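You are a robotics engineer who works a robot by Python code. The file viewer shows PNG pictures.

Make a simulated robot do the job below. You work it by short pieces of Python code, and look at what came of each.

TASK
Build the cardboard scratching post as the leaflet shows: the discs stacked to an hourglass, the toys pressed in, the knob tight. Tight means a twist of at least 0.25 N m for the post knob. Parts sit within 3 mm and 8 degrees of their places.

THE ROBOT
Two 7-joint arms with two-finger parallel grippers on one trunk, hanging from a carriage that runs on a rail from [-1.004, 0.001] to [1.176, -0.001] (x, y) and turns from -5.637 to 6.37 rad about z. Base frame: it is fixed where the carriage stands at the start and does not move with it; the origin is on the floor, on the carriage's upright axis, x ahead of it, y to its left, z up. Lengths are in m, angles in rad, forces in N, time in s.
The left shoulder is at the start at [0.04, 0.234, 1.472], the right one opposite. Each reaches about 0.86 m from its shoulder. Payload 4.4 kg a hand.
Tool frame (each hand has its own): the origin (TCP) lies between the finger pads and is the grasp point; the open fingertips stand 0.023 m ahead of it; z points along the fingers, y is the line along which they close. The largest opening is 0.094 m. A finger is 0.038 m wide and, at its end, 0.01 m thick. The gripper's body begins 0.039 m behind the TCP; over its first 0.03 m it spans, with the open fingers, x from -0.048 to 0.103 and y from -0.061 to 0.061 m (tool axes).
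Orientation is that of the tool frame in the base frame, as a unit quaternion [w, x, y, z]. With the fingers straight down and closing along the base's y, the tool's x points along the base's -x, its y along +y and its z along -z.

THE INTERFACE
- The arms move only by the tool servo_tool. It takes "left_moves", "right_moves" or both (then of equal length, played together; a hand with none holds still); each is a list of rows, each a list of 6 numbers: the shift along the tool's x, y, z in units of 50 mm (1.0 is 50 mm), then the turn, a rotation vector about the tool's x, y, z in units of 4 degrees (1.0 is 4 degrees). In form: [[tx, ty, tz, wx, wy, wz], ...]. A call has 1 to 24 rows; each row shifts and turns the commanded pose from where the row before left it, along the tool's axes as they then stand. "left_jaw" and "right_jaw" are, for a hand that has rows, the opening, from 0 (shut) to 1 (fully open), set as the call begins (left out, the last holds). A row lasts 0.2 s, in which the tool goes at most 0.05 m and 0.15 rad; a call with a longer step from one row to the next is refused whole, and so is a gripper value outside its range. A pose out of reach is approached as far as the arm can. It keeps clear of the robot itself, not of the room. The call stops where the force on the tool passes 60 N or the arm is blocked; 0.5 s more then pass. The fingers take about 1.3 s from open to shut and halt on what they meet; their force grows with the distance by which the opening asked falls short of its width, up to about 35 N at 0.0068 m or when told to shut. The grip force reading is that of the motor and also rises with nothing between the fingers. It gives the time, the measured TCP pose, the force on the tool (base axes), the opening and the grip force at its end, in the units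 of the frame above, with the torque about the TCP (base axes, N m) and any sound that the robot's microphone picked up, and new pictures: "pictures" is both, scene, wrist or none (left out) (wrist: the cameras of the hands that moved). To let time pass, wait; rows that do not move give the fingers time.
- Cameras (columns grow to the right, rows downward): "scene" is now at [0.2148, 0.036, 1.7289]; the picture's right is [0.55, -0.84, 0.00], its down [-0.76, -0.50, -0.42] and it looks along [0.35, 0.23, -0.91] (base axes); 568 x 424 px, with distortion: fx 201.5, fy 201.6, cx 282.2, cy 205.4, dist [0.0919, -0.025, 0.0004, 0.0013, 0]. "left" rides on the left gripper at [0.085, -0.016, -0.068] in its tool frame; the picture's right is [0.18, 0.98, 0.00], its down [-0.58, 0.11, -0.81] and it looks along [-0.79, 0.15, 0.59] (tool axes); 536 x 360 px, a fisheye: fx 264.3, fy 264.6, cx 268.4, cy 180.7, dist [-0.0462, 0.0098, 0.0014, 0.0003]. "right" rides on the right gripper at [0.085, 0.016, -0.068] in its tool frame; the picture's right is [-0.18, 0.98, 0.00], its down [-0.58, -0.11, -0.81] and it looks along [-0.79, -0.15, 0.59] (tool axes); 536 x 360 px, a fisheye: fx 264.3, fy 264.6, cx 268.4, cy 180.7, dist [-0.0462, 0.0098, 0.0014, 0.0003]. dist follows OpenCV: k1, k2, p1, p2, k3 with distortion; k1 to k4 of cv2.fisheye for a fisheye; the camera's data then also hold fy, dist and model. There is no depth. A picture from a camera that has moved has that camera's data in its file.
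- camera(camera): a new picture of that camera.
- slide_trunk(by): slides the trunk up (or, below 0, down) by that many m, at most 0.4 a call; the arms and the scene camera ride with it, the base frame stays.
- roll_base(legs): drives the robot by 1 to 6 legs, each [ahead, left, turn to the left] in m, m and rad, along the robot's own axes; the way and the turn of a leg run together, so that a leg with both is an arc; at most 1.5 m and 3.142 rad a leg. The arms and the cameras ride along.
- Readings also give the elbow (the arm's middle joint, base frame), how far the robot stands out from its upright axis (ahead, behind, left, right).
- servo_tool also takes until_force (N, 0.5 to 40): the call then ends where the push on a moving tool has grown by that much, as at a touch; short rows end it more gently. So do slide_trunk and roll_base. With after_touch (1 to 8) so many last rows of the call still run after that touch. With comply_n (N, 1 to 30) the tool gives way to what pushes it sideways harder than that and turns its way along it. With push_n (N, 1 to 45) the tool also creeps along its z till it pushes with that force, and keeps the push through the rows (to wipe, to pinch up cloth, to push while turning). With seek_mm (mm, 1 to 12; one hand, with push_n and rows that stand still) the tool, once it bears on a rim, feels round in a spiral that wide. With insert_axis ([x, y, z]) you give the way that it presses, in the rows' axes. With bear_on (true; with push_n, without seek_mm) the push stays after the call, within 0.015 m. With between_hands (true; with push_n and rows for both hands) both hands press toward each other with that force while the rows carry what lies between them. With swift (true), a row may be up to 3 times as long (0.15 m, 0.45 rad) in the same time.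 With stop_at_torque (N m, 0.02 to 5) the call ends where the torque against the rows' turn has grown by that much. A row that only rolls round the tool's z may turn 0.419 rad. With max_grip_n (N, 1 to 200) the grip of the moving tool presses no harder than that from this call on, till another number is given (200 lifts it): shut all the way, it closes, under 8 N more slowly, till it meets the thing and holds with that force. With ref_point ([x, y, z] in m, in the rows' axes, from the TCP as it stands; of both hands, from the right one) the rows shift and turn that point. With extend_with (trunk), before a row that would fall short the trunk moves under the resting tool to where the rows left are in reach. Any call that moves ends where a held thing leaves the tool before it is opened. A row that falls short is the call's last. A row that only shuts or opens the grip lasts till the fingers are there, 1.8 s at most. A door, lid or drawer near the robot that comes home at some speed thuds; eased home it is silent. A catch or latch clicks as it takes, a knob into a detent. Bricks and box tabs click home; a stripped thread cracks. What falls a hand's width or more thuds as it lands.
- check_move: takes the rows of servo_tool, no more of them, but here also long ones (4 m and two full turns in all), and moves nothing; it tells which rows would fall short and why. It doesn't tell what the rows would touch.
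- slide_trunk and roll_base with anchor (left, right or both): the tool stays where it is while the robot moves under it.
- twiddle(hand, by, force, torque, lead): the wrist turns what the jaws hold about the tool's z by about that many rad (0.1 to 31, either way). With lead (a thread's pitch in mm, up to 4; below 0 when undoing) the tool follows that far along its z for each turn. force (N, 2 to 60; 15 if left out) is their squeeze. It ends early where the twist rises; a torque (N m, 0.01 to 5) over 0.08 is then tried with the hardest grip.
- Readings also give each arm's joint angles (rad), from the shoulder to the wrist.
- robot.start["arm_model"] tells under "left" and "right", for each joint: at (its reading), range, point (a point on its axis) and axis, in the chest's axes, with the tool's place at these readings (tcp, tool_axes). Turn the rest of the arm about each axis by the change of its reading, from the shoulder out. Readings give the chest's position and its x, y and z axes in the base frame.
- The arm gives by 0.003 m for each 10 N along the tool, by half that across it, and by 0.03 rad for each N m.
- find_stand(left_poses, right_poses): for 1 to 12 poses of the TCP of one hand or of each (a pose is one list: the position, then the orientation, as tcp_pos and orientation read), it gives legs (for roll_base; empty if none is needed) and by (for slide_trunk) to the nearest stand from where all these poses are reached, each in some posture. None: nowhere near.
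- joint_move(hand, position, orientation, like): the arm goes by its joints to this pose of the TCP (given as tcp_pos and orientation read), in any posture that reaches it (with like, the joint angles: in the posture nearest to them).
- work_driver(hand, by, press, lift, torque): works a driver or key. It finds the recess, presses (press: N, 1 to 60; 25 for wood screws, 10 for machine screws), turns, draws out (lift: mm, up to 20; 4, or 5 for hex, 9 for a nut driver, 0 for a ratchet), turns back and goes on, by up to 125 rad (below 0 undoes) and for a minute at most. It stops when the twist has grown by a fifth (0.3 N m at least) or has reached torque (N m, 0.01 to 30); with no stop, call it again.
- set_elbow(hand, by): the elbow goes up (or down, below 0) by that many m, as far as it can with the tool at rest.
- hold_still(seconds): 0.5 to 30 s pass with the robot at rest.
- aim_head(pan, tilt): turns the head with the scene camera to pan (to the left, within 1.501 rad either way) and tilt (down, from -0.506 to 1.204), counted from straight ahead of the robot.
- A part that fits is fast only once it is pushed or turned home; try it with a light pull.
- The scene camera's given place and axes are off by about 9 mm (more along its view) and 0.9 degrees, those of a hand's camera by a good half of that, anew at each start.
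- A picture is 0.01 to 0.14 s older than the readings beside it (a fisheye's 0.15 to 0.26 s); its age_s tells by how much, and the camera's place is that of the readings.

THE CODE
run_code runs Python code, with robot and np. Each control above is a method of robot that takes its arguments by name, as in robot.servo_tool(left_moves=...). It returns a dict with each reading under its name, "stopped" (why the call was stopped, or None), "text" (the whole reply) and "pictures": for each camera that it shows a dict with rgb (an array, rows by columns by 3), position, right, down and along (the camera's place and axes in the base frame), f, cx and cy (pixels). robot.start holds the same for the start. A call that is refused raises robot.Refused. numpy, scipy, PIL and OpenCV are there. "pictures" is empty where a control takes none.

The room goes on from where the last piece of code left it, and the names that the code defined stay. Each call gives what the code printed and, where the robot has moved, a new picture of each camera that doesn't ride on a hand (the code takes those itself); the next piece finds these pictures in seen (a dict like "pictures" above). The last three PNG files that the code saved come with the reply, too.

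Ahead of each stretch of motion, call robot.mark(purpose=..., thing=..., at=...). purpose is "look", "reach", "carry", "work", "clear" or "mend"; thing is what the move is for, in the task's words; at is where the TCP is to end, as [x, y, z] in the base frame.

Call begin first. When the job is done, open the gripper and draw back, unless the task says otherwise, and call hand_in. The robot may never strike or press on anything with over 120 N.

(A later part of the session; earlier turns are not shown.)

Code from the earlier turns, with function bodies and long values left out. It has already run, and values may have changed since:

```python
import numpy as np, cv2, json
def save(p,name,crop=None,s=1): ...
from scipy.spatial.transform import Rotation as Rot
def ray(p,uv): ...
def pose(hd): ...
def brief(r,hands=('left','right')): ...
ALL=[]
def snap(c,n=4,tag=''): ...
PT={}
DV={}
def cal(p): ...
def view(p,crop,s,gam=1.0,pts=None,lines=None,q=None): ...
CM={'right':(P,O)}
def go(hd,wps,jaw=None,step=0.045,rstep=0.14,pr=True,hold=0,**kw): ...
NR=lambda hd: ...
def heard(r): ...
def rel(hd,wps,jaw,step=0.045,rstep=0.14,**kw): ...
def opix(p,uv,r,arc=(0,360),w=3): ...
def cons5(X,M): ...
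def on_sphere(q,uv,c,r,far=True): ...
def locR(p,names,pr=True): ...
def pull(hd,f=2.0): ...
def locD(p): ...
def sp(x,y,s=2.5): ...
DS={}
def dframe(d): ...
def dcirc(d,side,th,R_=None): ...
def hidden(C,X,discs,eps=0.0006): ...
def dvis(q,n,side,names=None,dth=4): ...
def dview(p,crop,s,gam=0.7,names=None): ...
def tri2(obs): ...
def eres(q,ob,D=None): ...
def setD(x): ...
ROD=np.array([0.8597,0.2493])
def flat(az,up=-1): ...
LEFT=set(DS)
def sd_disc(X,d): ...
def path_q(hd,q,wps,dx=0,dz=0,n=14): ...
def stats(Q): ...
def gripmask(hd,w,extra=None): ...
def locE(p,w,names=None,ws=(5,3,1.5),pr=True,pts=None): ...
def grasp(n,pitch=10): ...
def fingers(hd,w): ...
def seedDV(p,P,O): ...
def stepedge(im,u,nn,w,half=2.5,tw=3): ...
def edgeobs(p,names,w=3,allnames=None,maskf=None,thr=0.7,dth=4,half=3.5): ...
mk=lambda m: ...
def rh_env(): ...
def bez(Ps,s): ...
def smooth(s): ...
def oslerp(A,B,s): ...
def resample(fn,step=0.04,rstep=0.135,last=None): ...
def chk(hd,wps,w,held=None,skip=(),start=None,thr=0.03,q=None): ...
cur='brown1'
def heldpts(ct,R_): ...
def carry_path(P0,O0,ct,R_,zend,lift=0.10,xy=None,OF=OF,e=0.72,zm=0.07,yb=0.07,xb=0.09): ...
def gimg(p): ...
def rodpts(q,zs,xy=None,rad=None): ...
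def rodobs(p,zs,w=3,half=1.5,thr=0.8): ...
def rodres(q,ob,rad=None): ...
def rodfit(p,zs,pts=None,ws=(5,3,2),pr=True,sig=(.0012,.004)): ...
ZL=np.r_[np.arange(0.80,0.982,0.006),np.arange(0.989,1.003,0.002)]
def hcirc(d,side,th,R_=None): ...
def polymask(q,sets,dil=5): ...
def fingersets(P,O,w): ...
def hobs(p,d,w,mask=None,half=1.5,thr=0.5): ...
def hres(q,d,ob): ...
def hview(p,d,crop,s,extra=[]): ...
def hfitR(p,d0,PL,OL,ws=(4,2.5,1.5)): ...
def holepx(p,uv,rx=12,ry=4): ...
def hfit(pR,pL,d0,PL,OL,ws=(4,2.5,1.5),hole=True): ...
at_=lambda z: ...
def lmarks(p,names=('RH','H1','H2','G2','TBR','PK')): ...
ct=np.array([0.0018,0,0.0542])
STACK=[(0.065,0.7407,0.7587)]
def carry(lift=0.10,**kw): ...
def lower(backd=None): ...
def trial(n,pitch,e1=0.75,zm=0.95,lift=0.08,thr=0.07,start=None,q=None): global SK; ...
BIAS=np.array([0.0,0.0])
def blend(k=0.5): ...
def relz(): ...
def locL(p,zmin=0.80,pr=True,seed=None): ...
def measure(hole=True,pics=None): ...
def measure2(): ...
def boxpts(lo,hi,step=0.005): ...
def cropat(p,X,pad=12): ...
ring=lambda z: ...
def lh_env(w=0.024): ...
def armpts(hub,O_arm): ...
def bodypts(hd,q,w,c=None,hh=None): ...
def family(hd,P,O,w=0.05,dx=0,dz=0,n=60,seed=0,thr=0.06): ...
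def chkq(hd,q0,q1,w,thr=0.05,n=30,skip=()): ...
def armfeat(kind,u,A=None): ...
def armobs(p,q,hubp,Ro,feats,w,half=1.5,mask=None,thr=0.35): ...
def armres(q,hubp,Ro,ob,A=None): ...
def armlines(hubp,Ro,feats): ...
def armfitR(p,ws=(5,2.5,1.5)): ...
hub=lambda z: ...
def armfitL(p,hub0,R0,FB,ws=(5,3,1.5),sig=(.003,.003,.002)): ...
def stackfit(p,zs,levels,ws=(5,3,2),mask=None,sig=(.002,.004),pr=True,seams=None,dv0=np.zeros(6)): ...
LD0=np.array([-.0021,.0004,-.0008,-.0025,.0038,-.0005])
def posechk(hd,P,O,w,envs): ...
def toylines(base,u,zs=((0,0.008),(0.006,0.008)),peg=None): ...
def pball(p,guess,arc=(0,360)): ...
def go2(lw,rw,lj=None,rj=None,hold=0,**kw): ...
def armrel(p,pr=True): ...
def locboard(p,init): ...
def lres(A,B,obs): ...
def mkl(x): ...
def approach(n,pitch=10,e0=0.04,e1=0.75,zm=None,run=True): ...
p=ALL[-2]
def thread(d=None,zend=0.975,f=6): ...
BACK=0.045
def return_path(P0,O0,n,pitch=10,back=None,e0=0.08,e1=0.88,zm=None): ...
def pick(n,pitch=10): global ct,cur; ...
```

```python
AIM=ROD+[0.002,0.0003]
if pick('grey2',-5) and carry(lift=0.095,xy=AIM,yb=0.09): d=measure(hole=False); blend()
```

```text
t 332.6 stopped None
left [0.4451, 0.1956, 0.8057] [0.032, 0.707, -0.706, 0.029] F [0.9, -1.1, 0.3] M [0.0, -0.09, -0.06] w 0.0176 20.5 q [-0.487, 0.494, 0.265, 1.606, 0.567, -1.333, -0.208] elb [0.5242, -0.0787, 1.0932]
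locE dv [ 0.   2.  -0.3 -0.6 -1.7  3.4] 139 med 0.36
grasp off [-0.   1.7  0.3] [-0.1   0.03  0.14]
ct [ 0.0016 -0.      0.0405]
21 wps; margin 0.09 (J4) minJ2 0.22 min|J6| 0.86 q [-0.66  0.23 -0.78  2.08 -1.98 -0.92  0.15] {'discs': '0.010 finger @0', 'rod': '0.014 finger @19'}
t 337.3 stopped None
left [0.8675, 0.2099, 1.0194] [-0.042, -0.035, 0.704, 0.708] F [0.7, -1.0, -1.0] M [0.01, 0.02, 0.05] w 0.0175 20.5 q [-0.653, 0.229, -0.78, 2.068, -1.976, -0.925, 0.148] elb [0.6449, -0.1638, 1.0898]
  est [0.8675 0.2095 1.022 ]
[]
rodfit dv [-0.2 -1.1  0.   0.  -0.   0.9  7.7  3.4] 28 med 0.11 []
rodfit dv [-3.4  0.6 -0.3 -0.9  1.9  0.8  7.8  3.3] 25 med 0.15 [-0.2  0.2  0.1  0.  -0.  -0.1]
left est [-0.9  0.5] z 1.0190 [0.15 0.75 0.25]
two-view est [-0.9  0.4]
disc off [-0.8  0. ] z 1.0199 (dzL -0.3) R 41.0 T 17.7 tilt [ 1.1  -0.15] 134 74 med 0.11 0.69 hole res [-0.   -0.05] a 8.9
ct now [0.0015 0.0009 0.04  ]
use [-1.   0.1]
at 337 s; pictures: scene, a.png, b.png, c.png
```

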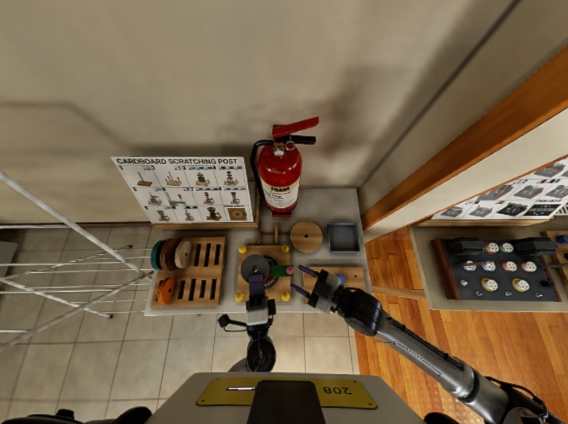

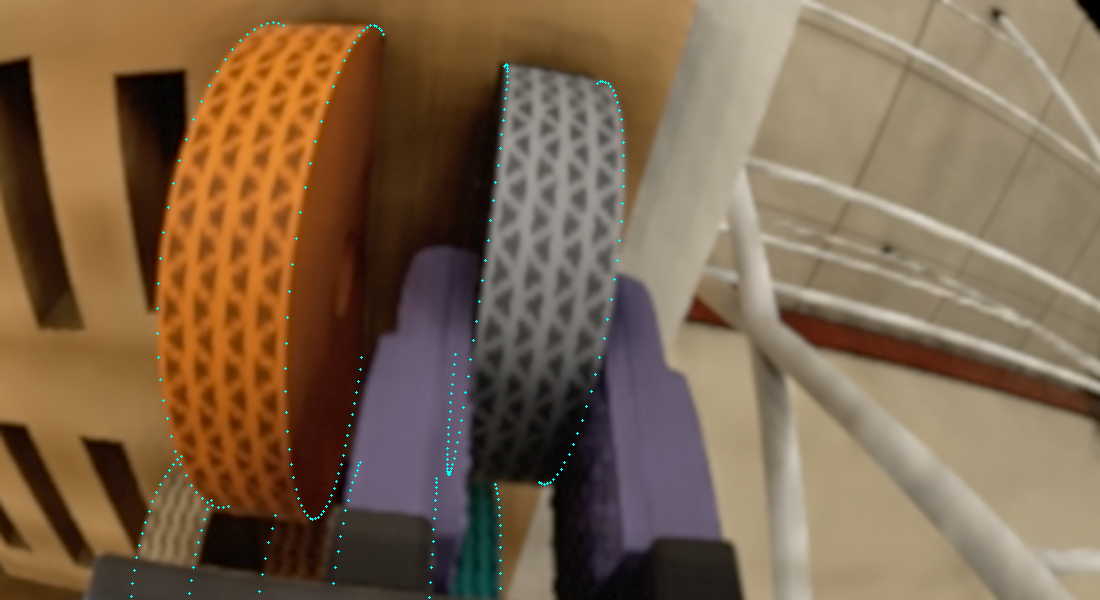

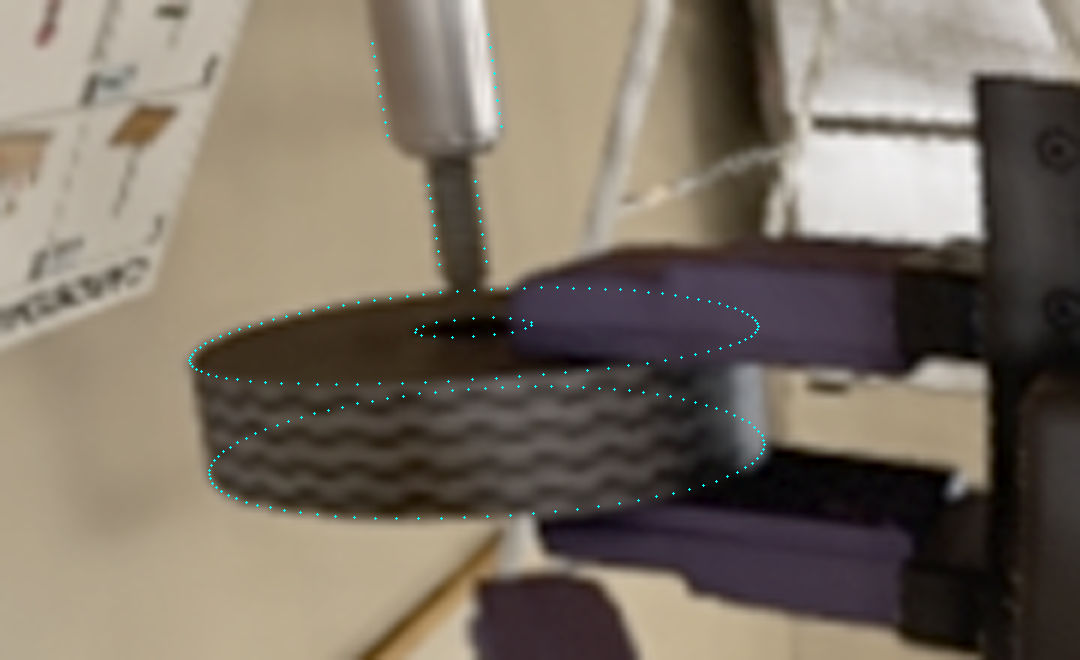

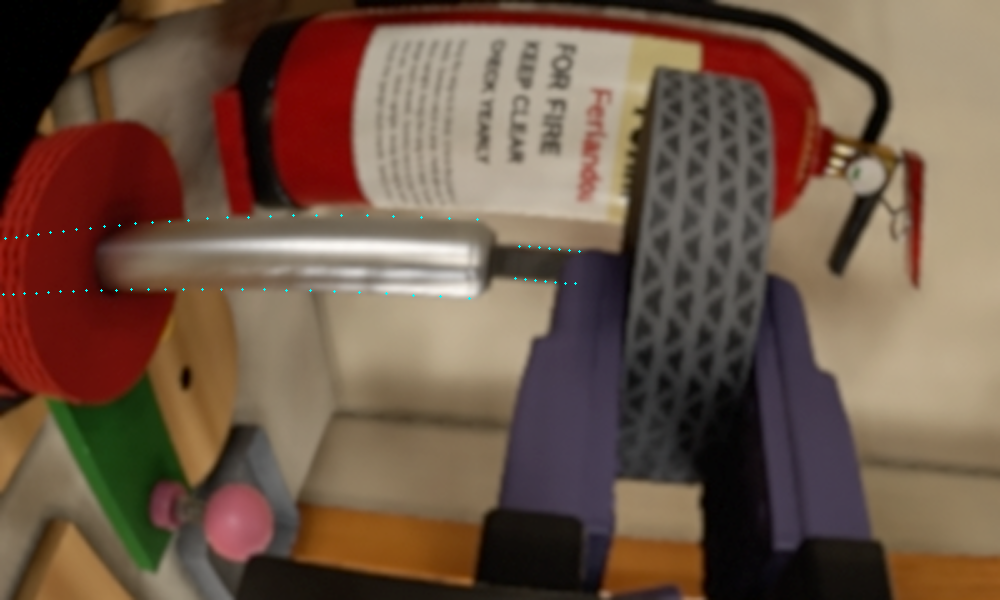

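```python
ok=thread(blend()) and lower()
if ok:
    save(view(lower.p,(0,0,536,240),2,0.8),'b.png'); BACK=0.038; approach('orange2',pitch=-4,e1=0.65,zm=0.955)
```

```text
use [-1.   0.1]
t 339.8 stopped None
left [0.8677, 0.2119, 0.9758] [-0.042, -0.035, 0.704, 0.708] F [0.8, -0.1, 0.0] M [0.01, 0.02, 0.02] w 0.0175 20.2 q [-0.599, 0.232, -0.787, 1.918, -2.009, -0.983, 0.271] elb [0.6438, -0.1463, 1.0785]
  est [0.8649 0.2117 0.9752]
[]
z 0.976271680675848
t 341.3 stopped None
left [0.8685, 0.2105, 0.9105] [-0.042, -0.035, 0.705, 0.707] F [-0.9, -0.1, -1.1] M [-0.03, 0.0, -0.02] w 0.0175 20.0 q [-0.515, 0.218, -0.808, 1.676, -2.051, -1.072, 0.445] elb [0.6531, -0.1235, 1.0647]
  est [0.8657 0.2103 0.9099]
[]
t 343.1 stopped None
left [0.8717, 0.1731, 0.9124] [-0.043, -0.036, 0.705, 0.707] F [-0.4, 0.7, -0.3] M [0.01, 0.05, -0.01] w 0.0233 0.1 q [-0.567, 0.227, -0.846, 1.67, -2.098, -1.138, 0.466] elb [0.6464, -0.1385, 1.0721]
[]
18 wps; margin 0.12 (J4) minJ2 0.15 min|J6| 1.04 q [-0.52  0.35  0.37  1.85  0.47 -1.52 -0.21] {'stack': '0.018 finger @0', 'discs': '0.014 finger @17'}
t 347.3 stopped None
left [0.4934, 0.1976, 0.8512] [-0.022, -0.706, 0.707, -0.024] F [-0.1, -0.1, -0.7] M [-0.01, 0.0, 0.01] w 0.0273 0.0 q [-0.52, 0.356, 0.349, 1.857, 0.463, -1.515, -0.199] elb [0.5695, -0.1001, 1.0791]
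  est [0.4874 0.1957 0.8533]
[]
locE dv [ 0.7  2.8 -1.1 -0.1  5.5 -1.4] 120 med 0.45
off [ 6.   2.1 -3.4] vs reading [ 0.   0.2 -1.3] [ 0.23  0.2  -0.14]
at 347 s; pictures: scene, b.png, a.png
```

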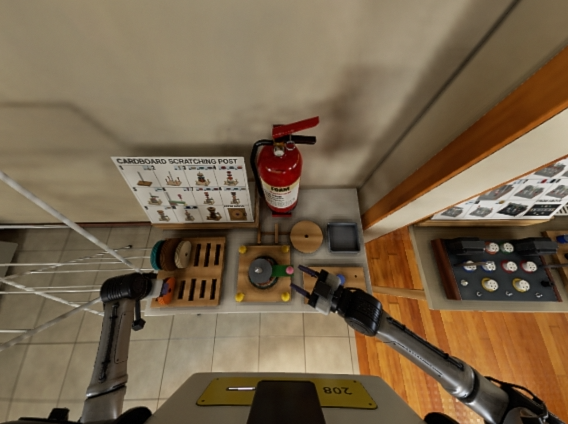

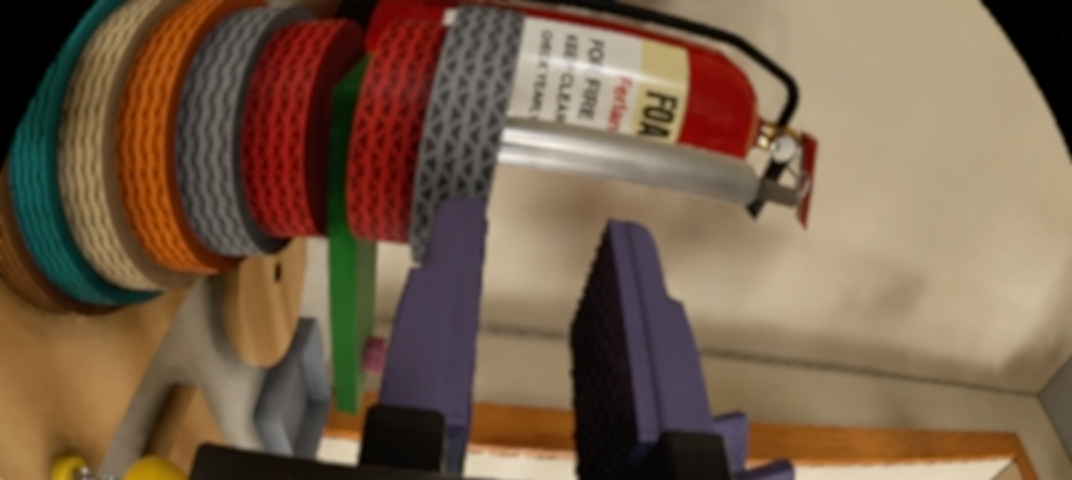

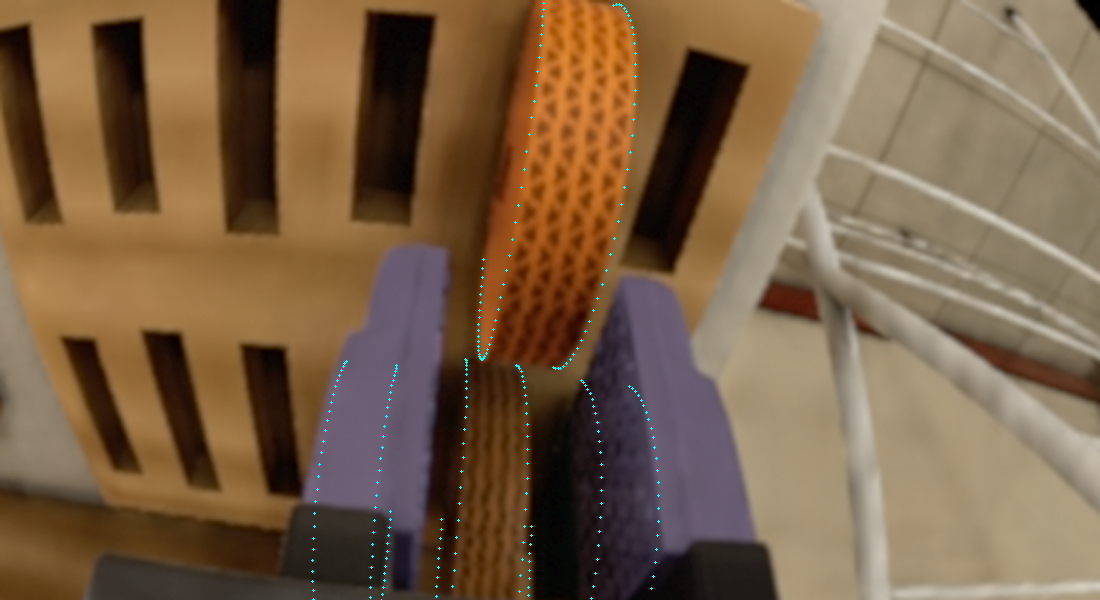

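```python
BACK=0.043
if pick('orange2',-4) and carry(lift=0.07,xy=AIM,yb=0.08): d=measure(hole=True); blend()
```

```text
t 349.6 stopped None
left [0.4863, 0.1921, 0.8177] [-0.02, -0.706, 0.707, -0.026] F [1.0, -0.1, 0.3] M [-0.02, -0.13, 0.0] w 0.0175 20.9 q [-0.501, 0.353, 0.332, 1.737, 0.461, -1.419, -0.239] elb [0.5722, -0.0966, 1.0744]
locE dv [ 0.6  0.8 -1.9  0.5  0.6 -0.1] 52 med 0.34
grasp off [-0.  -1.6 -0.4] [ 0.22 -0.35 -0.11]
ct [-0.0014  0.0002  0.0445]
21 wps; margin 0.09 (J4) minJ2 0.12 min|J6| 0.68 q [-0.75  0.15 -0.68  2.08 -2.1  -0.8   0.24] {'discs': '0.023 held @0', 'rod': '0.013 held @20'}
t 354.4 stopped None
left [0.8636, 0.2074, 1.0248] [-0.037, -0.039, 0.708, 0.705] F [-0.8, -0.1, -0.2] M [-0.02, 0.0, 0.02] w 0.0175 20.0 q [-0.749, 0.154, -0.675, 2.096, -2.068, -0.799, 0.218] elb [0.6729, -0.1901, 1.106]
  est [0.865  0.2052 1.022 ]
[]
rodfit dv [-0.2 -1.   0.   0.  -0.   0.9  7.7  3.4] 28 med 0.11 []
rodfit dv [-2.8  0.2 -0.1  0.2  4.1  0.3  7.7  3.3] 24 med 0.14 [-0.   0.1 -0.  -0. ]
left est [-3.5  1. ] z 1.0236 [-0.37 -0.07  0.22]
two-view est [-2.7  2.2]
disc off [-3.5  2.2] z 1.0243 (dzL -0.2) R 47.2 T 17.5 tilt [0.11 0.31] 140 71 med 0.10 0.37 hole res [-0.07 -0.05] a 7.5
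ct now [-0.0015  0.0008  0.0457]
use [-3.2  2.1]
at 354 s; pictures: scene, a.png, b.png, c.png
```

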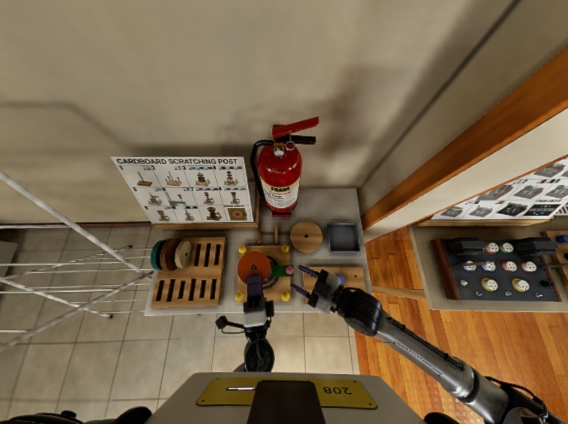

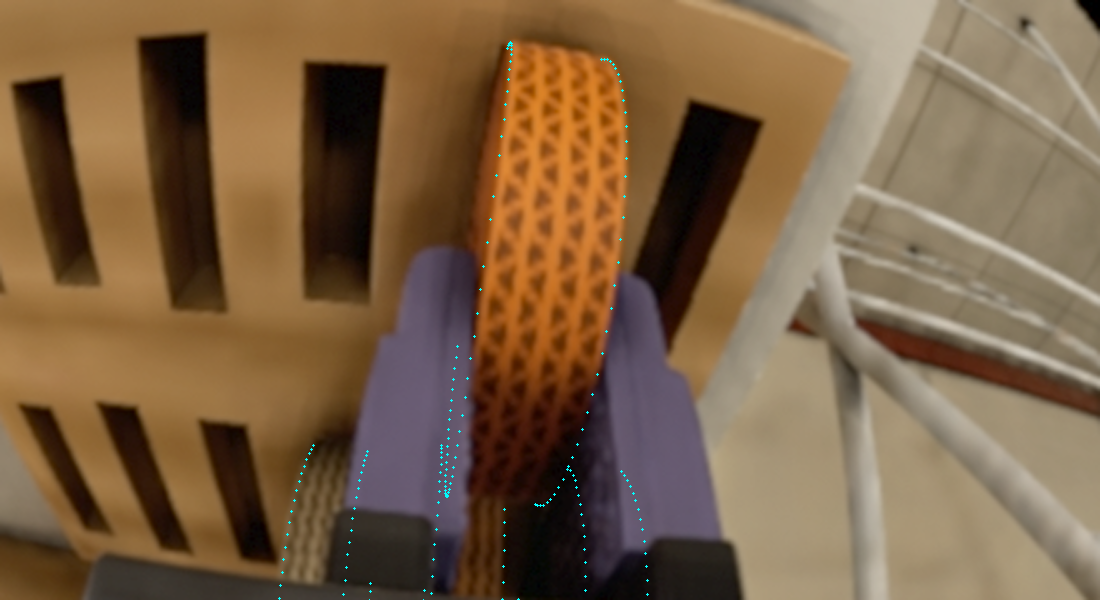

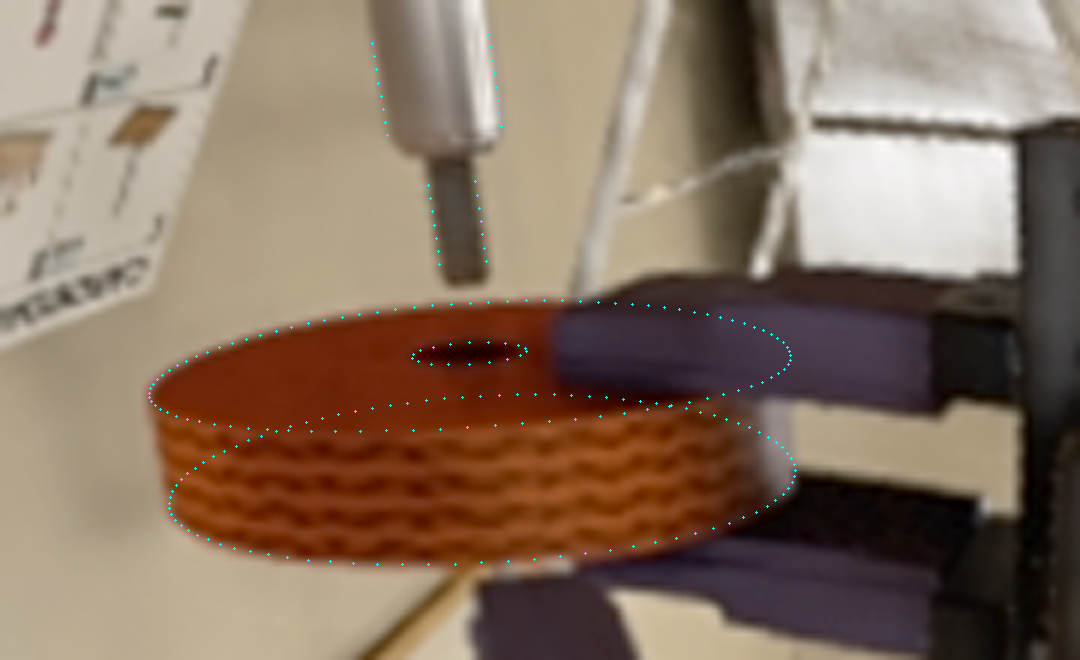

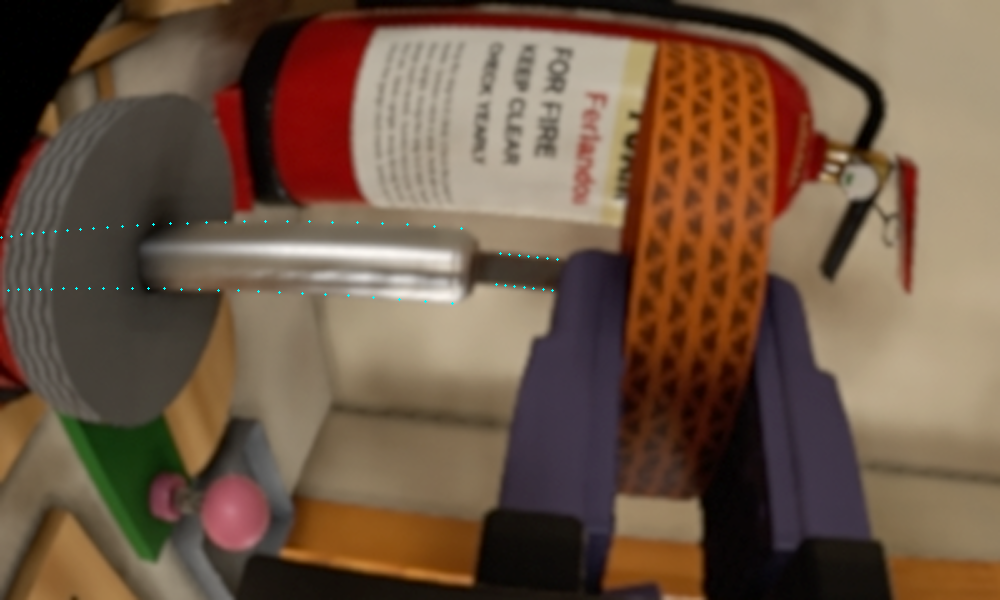

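```python
pL=measure.v[3]; q=cal(pL)
def zat(q,uv,R_,far=False):
    dr=ray(q,uv); C=q['position']; o2=C[:2]-ROD; A=dr[:2]@dr[:2]; B=o2@dr[:2]; t=(-B+(1 if far else -1)*np.sqrt(max(B*B-A*(o2@o2-R_**2),0)))/A; return C[2]+t*dr[2]
zn=zat(q,sp(51,270),0.041); zf=zat(q,sp(233,200),0.041,True); print('grey top near',zn,'far',zf)
if abs((zn+zf)/2-0.8947)<0.003: STACK[6:]=[(0.029,0.8487,0.8587),(0.035,0.8587,0.8767),(0.041,0.8767,0.8947)]
ok=thread(blend()) and lower()
if ok:
    save(view(lower.p,(0,0,536,240),2,0.8),'b.png'); BACK=0.043; approach('cream2',pitch=10,e1=0.75,zm=0.96)
```

```text
grey top near 0.8998128017957802 far 0.8972498489406485
use [-3.2  2.1]
t 356.9 stopped None
left [0.8653, 0.2063, 0.9775] [-0.036, -0.039, 0.708, 0.705] F [-0.2, 0.3, -0.4] M [0.0, 0.0, 0.04] w 0.0175 20.5 q [-0.681, 0.169, -0.693, 1.927, -2.107, -0.887, 0.347] elb [0.6678, -0.1713, 1.0934]
  est [0.8614 0.2049 0.9765]
[]
z 0.9770492350949092
t 358.2 stopped None
left [0.8651, 0.2046, 0.9284] [-0.037, -0.039, 0.708, 0.705] F [0.7, -1.1, -0.9] M [-0.01, 0.0, -0.02] w 0.0175 20.6 q [-0.609, 0.173, -0.71, 1.754, -2.133, -0.965, 0.464] elb [0.6646, -0.1489, 1.0797]
  est [0.8612 0.2032 0.9274]
[]
t 359.9 stopped None
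left [0.8688, 0.1673, 0.9303] [-0.037, -0.038, 0.709, 0.703] F [0.0, 0.0, 0.1] M [0.01, -0.01, -0.03] w 0.0237 0.0 q [-0.667, 0.192, -0.754, 1.747, -2.178, -1.04, 0.49] elb [0.6623, -0.1655, 1.0924]
[]
16 wps; margin 0.16 (J4) minJ2 0.13 min|J6| 0.85 q [-0.35  0.41  0.18  1.85  0.45 -1.37 -0.04] {'stack': '0.021 finger @0', 'discs': '0.007 finger @15'}
t 363.7 stopped None
left [0.5344, 0.3123, 0.8691] [-0.063, 0.705, -0.704, -0.062] F [-0.3, -0.1, -0.3] M [-0.02, -0.02, 0.02] w 0.0287 0.2 q [-0.332, 0.374, 0.204, 1.843, 0.428, -1.393, -0.068] elb [0.5693, -0.0392, 1.0629]
  est [0.5299 0.3085 0.8691]
[]
locE dv [ 0.4  0.3 -0.5 -0.3  4.9  0.7] 249 med 0.49
off [ 5.6  3.7 -0.5] vs reading [ 1.1 -0.1 -0.5] [0.04 0.28 0.11]
at 364 s; pictures: scene, b.png, a.png
```

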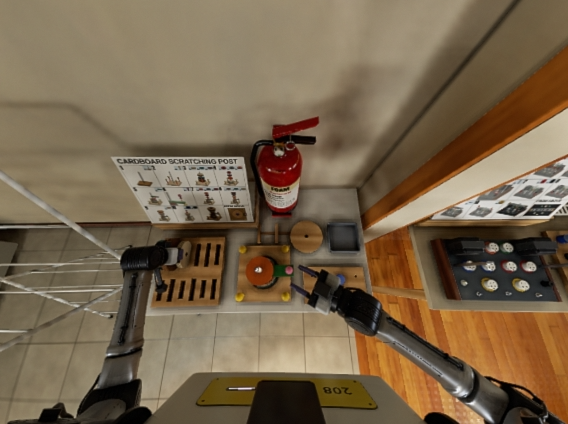

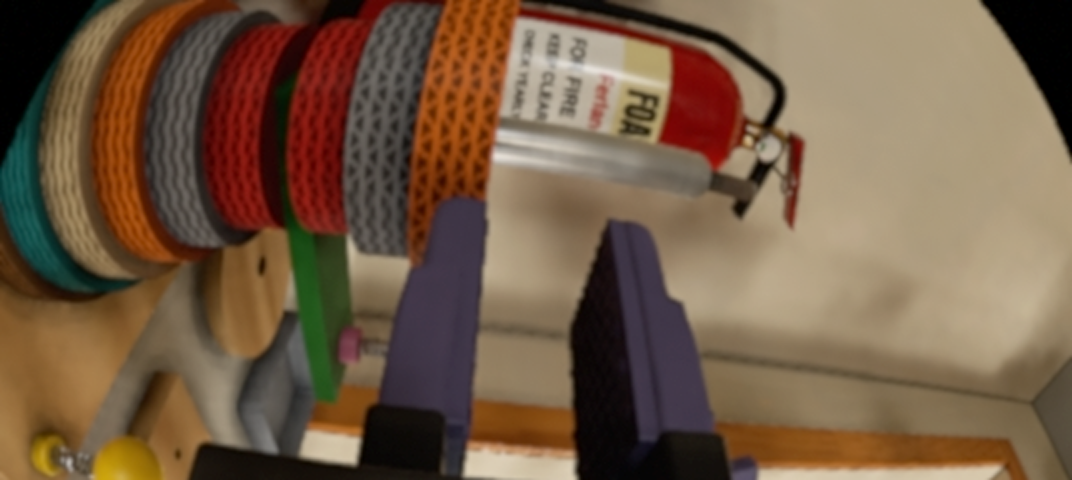

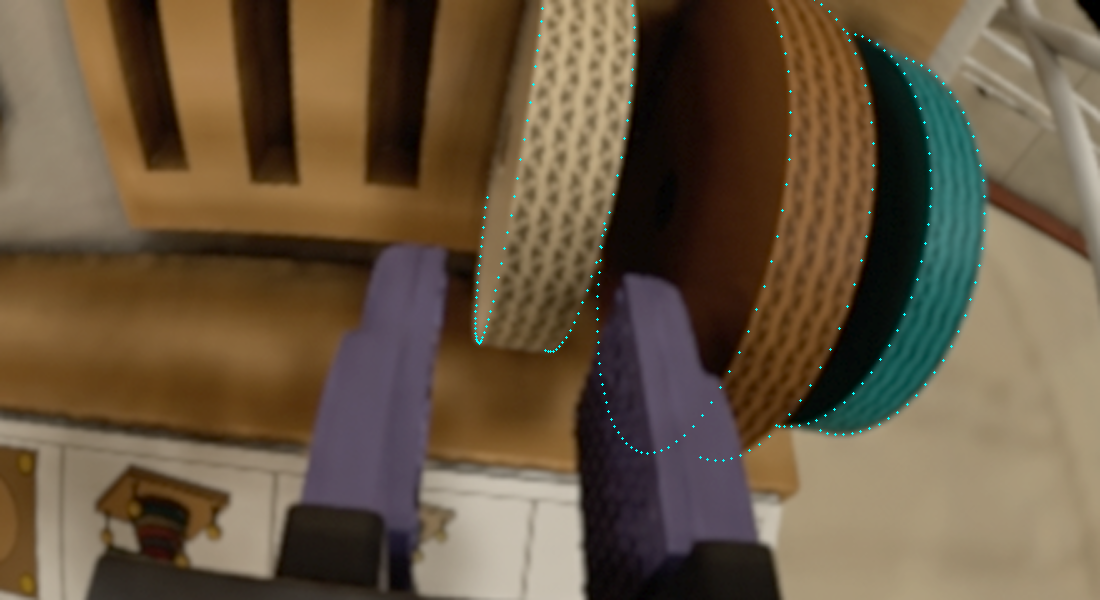

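```python
AIM=ROD+[0.003,-0.001]
if pick('cream2',10) and carry(lift=0.08,xy=AIM,yb=0.07): d=measure(hole=True); blend()
```

```text
t 366.3 stopped None
left [0.5282, 0.3153, 0.8275] [0.066, -0.703, 0.705, 0.061] F [-0.5, -0.3, -0.1] M [0.02, 0.03, -0.04] w 0.0175 20.0 q [-0.304, 0.363, 0.178, 1.695, 0.426, -1.274, -0.117] elb [0.5749, -0.0304, 1.0526]
locE dv [ 1.1  0.2  0.   0.7  0.9 -3.7] 161 med 0.60
grasp off [ 0.2 -2.5  0.6] [ 0.13 -0.28 -0.45]
ct [-0.0023  0.0006  0.0521]
20 wps; margin 0.13 (J4) minJ2 0.19 min|J6| 0.77 q [-0.74  0.19 -0.73  2.08 -2.07 -0.87  0.22] {'discs': '0.010 finger @0', 'rod': '0.008 held @19'}
t 370.9 stopped None
left [0.8668, 0.2006, 1.0232] [-0.039, -0.039, 0.706, 0.706] F [0.2, 0.9, 0.2] M [-0.02, 0.01, 0.02] w 0.0175 19.4 q [-0.719, 0.194, -0.737, 2.077, -2.047, -0.878, 0.202] elb [0.6593, -0.1839, 1.0993]
  est [0.8659 0.1963 1.022 ]
[]
rodfit dv [-0.2 -1.2  0.   0.1 -0.   0.9  7.8  3.3] 28 med 0.09 []
code39:7: RuntimeWarning: divide by zero encountered in divide
  bg=np.median(w[(d>1)&ok]); pk=np.percentile(w[d<0.6],20); k=np.clip(((bg-w)/(bg-pk)-0.3)/0.4,0,1)*(d<=1)*ok
code39:7: RuntimeWarning: invalid value encountered in divide
  bg=np.median(w[(d>1)&ok]); pk=np.percentile(w[d<0.6],20); k=np.clip(((bg-w)/(bg-pk)-0.3)/0.4,0,1)*(d<=1)*ok
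rodfit dv [-1.5 -0.  -0.7 -2.3  2.6  0.9  7.7  3.3] 20 med 0.19 [-0.   0.1 -0.1 -0.2]
left est [1.  2.3] z 1.0215 [-0.12  0.14  0.4 ]
two-view est [0.2 0.9]
disc off [-0.7  0.6] z 1.0220 (dzL -0.4) R 53.4 T 17.7 tilt [ 0.21 -0.05] 142 64 med 0.09 0.49 hole res [-0.21 -0.09] a 7.9
ct now [-0.0004  0.0005  0.0506]
use [-0.4  0.5]
at 371 s; pictures: scene, a.png, b.png, c.png
```

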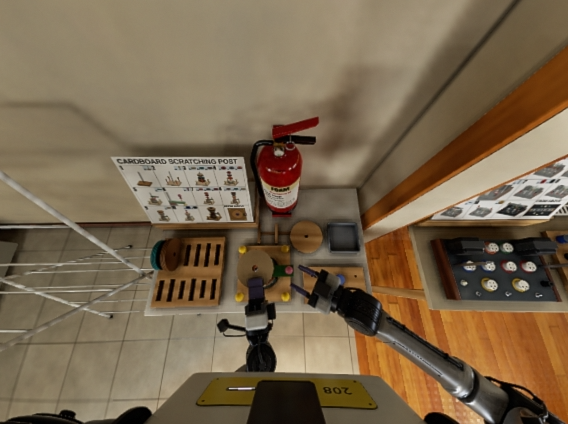

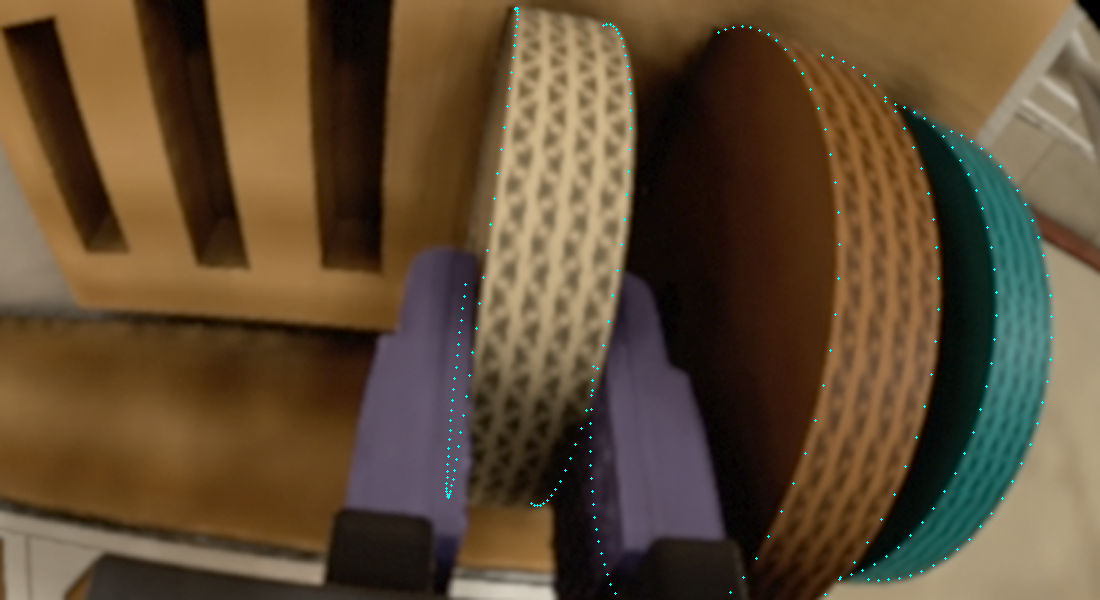

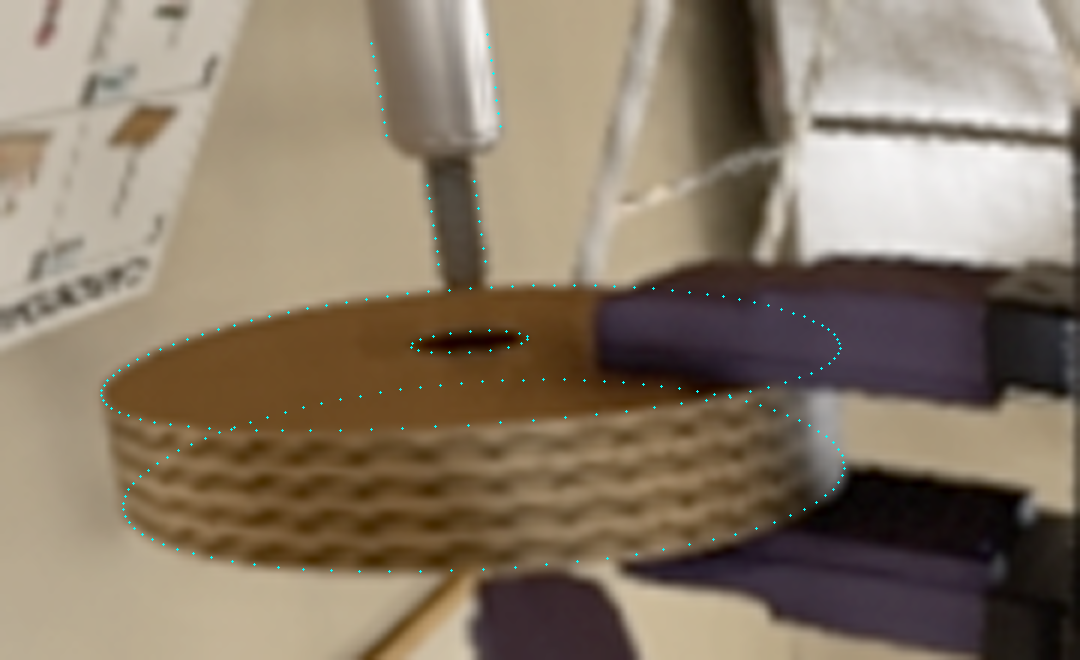

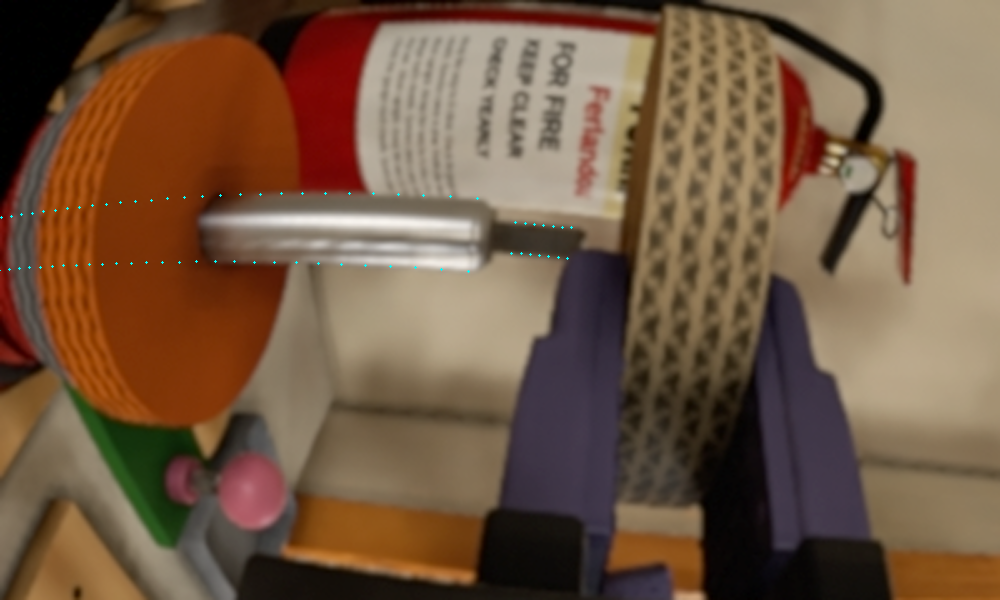

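```python
q=cal(measure.v[3]); zn=zat(q,sp(93,245),0.047); zf=zat(q,sp(298,170),0.047,True); print('orange top near',zn,'far',zf)
if abs((zn+zf)/2-0.9127)<0.0025: STACK[6:]=[(0.029,0.8487,0.8587),(0.035,0.8587,0.8767),(0.041,0.8767,0.8947),(0.047,0.8947,0.9127)]
print(STACK[-1])
ok=thread(blend(0.7)) and lower()
if ok:
    CM['left']=(0.5*CM['left'][0]+0.5*(pose('left')[0]+[-0.001,-0.001,-0.0012]),CM['left'][1])
    BACK=0.05
    for pitch,e1 in((10,0.7),(0,0.7)): trial('teal2',pitch,e1,zm=0.97,lift=0.125)
```

```text
orange top near 0.9142123789228441 far 0.9133437361398986
(0.047, 0.8947, 0.9127)
use [-0.5  0.6]
t 373.4 stopped None
left [0.867, 0.1997, 0.9768] [-0.038, -0.04, 0.706, 0.706] F [-0.7, -0.2, -1.2] M [-0.01, 0.02, 0.02] w 0.0175 19.3 q [-0.658, 0.204, -0.744, 1.922, -2.077, -0.949, 0.325] elb [0.6557, -0.1638, 1.0886]
  est [0.8644 0.1987 0.9752]
[]
z 0.9756448041322234
t 374.5 stopped None
left [0.8659, 0.1991, 0.9431] [-0.039, -0.039, 0.706, 0.706] F [-1.0, -0.9, -0.6] M [-0.02, -0.01, 0.02] w 0.0175 19.3 q [-0.613, 0.204, -0.752, 1.803, -2.096, -0.998, 0.41] elb [0.6586, -0.1523, 1.0808]
  est [0.8633 0.1981 0.9415]
[]
t 376.2 stopped None
left [0.8705, 0.1612, 0.9453] [-0.039, -0.039, 0.706, 0.706] F [-0.2, -0.4, -0.6] M [0.01, 0.03, 0.0] w 0.0241 0.1 q [-0.667, 0.218, -0.798, 1.798, -2.145, -1.066, 0.433] elb [0.647, -0.1714, 1.0924]
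[]
teal2 10 0.7
18 wps; margin 0.11 (J4) minJ2 0.19 min|J6| 0.93 q [-0.32  0.6   0.15  1.58  0.65 -1.17 -0.11] {'discs': '0.004 finger @17', 'rackF': '0.063 fore @16', 'rackB': '0.038 body @17'}
    elbow [ 0.4971 -0.0206  1.0949]
20 wps; margin 0.06 (J4) minJ2 0.24 min|J6| 0.88 q [-0.69  0.24 -0.79  2.08 -2.02 -0.94  0.18] {'leaf': '0.061 held @0', 'rackB': '0.037 body @1', 'discs': '0.010 finger @0', 'rackF': '0.051 fore @2'}
teal2 0 0.7
18 wps; margin 0.11 (J4) minJ2 0.14 min|J6| 0.94 q [-0.16  0.43  0.29  1.51  0.46 -1.48 -0.28] {'discs': '0.004 finger @17', 'rackB': '0.028 wrist @17'}
    elbow [0.5483 0.0201 1.059 ]
21 wps; margin 0.05 (J4) minJ2 0.21 min|J6| 0.82 q [-0.72  0.21 -0.75  2.08 -2.05 -0.9   0.21] {'leaf': '0.061 held @0', 'rackB': '0.029 wrist @0', 'discs': '0.010 finger @0'}
at 376 s; pictures: scene, a.png
```

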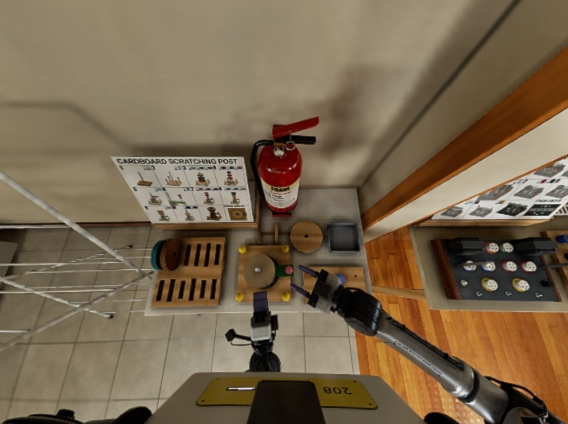

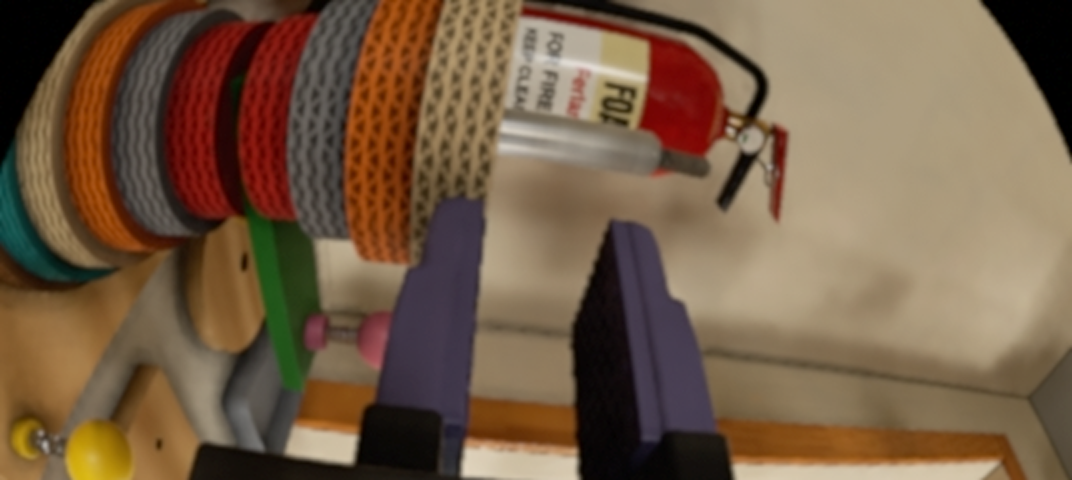

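```python
approach('teal2',pitch=10,e1=0.72,zm=0.965)
```

```text
16 wps; margin 0.13 (J4) minJ2 0.20 min|J6| 0.93 q [-0.4   0.66  0.2   1.75  0.7  -1.25 -0.03] {'stack': '0.018 finger @0', 'discs': '0.014 finger @15'}
t 379.9 stopped None
left [0.4472, 0.3103, 0.8869] [0.064, -0.702, 0.706, 0.063] F [-0.4, -0.4, -0.5] M [0.0, -0.01, 0.03] w 0.0284 0.0 q [-0.386, 0.649, 0.202, 1.74, 0.693, -1.265, -0.051] elb [0.4807, -0.0366, 1.1121]
  est [0.4459 0.3067 0.8869]
[]
locE dv [-0.7  0.7  0.4  1.1 -3.4 -0.2] 128 med 0.27
off [1.4 3.4 0.1] vs reading [ 0.1 -0.2  0.1] [ 0.2  -0.27 -0.31]
at 380 s; pictures: scene, a.png
```

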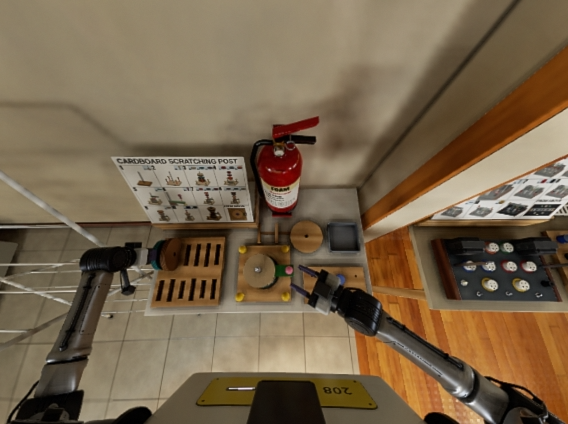

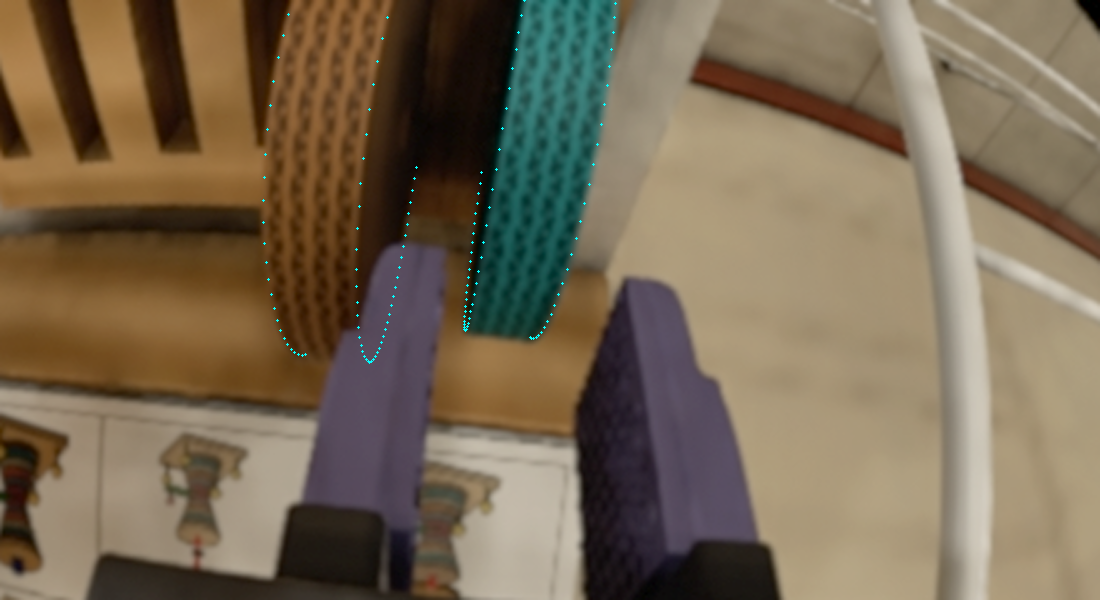

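```python
def carry_path(P0,O0,ct,R_,zend,lift=0.10,xy=None,OF=OF,e=0.72,zm=0.07,yb=0.07,xb=0.09):
    xy=ROD if xy is None else xy
    C0=P0+O0@ct; C1=C0+[0,0,lift]; CE=np.r_[xy,zend+0.008]
    ctrl=[C1,C1+[0,0,zm],np.r_[xy[0]-R_-xb,xy[1]+yb,CE[2]-0.075],np.r_[xy[0]-R_-0.05,xy[1]+0.02,CE[2]+0.035],CE+[-0.03,-0.005,0.02],CE]
    def fn(s):
        O=oslerp(O0,OF,np.clip(0.3*smooth(s/e)+0.7*s/e,0,1)); return bez(ctrl,s)-O@ct,O
    n=int(np.ceil((lift-0.012)/0.045))
    return [(P0+[0,0,0.012+(lift-0.012)*i/n],O0) for i in range(n+1)]+resample(fn,0.04,0.143)+[(np.r_[xy,zend]-OF@ct,OF)]
if pick('teal2',10) and carry(lift=0.125,xy=AIM,yb=0.085): d=measure(hole=True); blend()
```

```text
t 382.0 stopped None
left [0.4471, 0.3148, 0.8383] [-0.057, 0.706, -0.704, -0.062] F [1.0, 0.1, 0.9] M [-0.02, -0.01, 0.0] w 0.0175 19.9 q [-0.318, 0.607, 0.133, 1.583, 0.646, -1.171, -0.091] elb [0.497, -0.0209, 1.0953]
locE dv [-0.6  0.2  1.8  0.9  3.3  1.4] 71 med 0.54
grasp off [ 0.6 -2.3  1.5] [-0.28  0.61  0.3 ]
ct [-0.0023 -0.0001  0.0578]
21 wps; margin 0.06 (J4) minJ2 0.26 min|J6| 0.93 q [-0.67  0.26 -0.83  2.08 -1.99 -0.98  0.16] {'discs': '0.009 finger @0', 'rod': '0.013 held @20'}
t 386.9 stopped None
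left [0.8651, 0.1903, 1.0237] [-0.033, -0.04, 0.706, 0.707] F [-0.5, 0.0, 0.0] M [-0.06, 0.03, 0.02] w 0.0175 19.1 q [-0.695, 0.253, -0.801, 2.082, -2.011, -0.953, 0.188] elb [0.6383, -0.1757, 1.1009]
  est [0.8665 0.1906 1.022 ]
[]
rodfit dv [-0.2 -1.   0.  -0.   0.   0.9  7.7  3.4] 28 med 0.12 []
Traceback (most recent call last):
  File "code142", line 5, in locL
    rodfit(p,zs,lmarks(p),ws=(4,2.5),pr=False); s=rodfit(p,zs,lmarks(p),ws=(2,),pr=False); n=len(rodobs(p,zs,2,thr=2.0)); sc_=n-s.cost*0.5
    ~~~~~~^^^^^^^^^^^^^^^^^^^^^^^^^^^^^^^^^^^^
  File "code119", line 27, in rodfit
    s=least_squares(f,np.r_[DV[p['id']],RODR],loss='soft_l1',f_scale=0.7,x_scale=0.001); DV[p['id']]=s.x[:6]
  File "code119", line 24, in f
    q=adj(p,MNT[p['cam']],d[:6]); o=[rodres(q,ob,list(d[6:8]))/0.8,d[:6]/np.array([sig[0]]*3+[sig[1]]*3),(d[6:]-RODR)/0.001]
                                     ~~~~~~^^^^^^^^^^^^^^^^^^^
  File "code119", line 18, in rodres
    return ((proj(q,X)-np.array([o[2] for o in ob]))*np.array([o[3] for o in ob])).sum(1)
             ~~~~~~~~~^~~~~~~~~~~~~~~~~~~~~~~~~~~~~
ValueError: operands could not be broadcast together with shapes (0,2) (0,)
at 387 s; pictures: scene, a.png
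```

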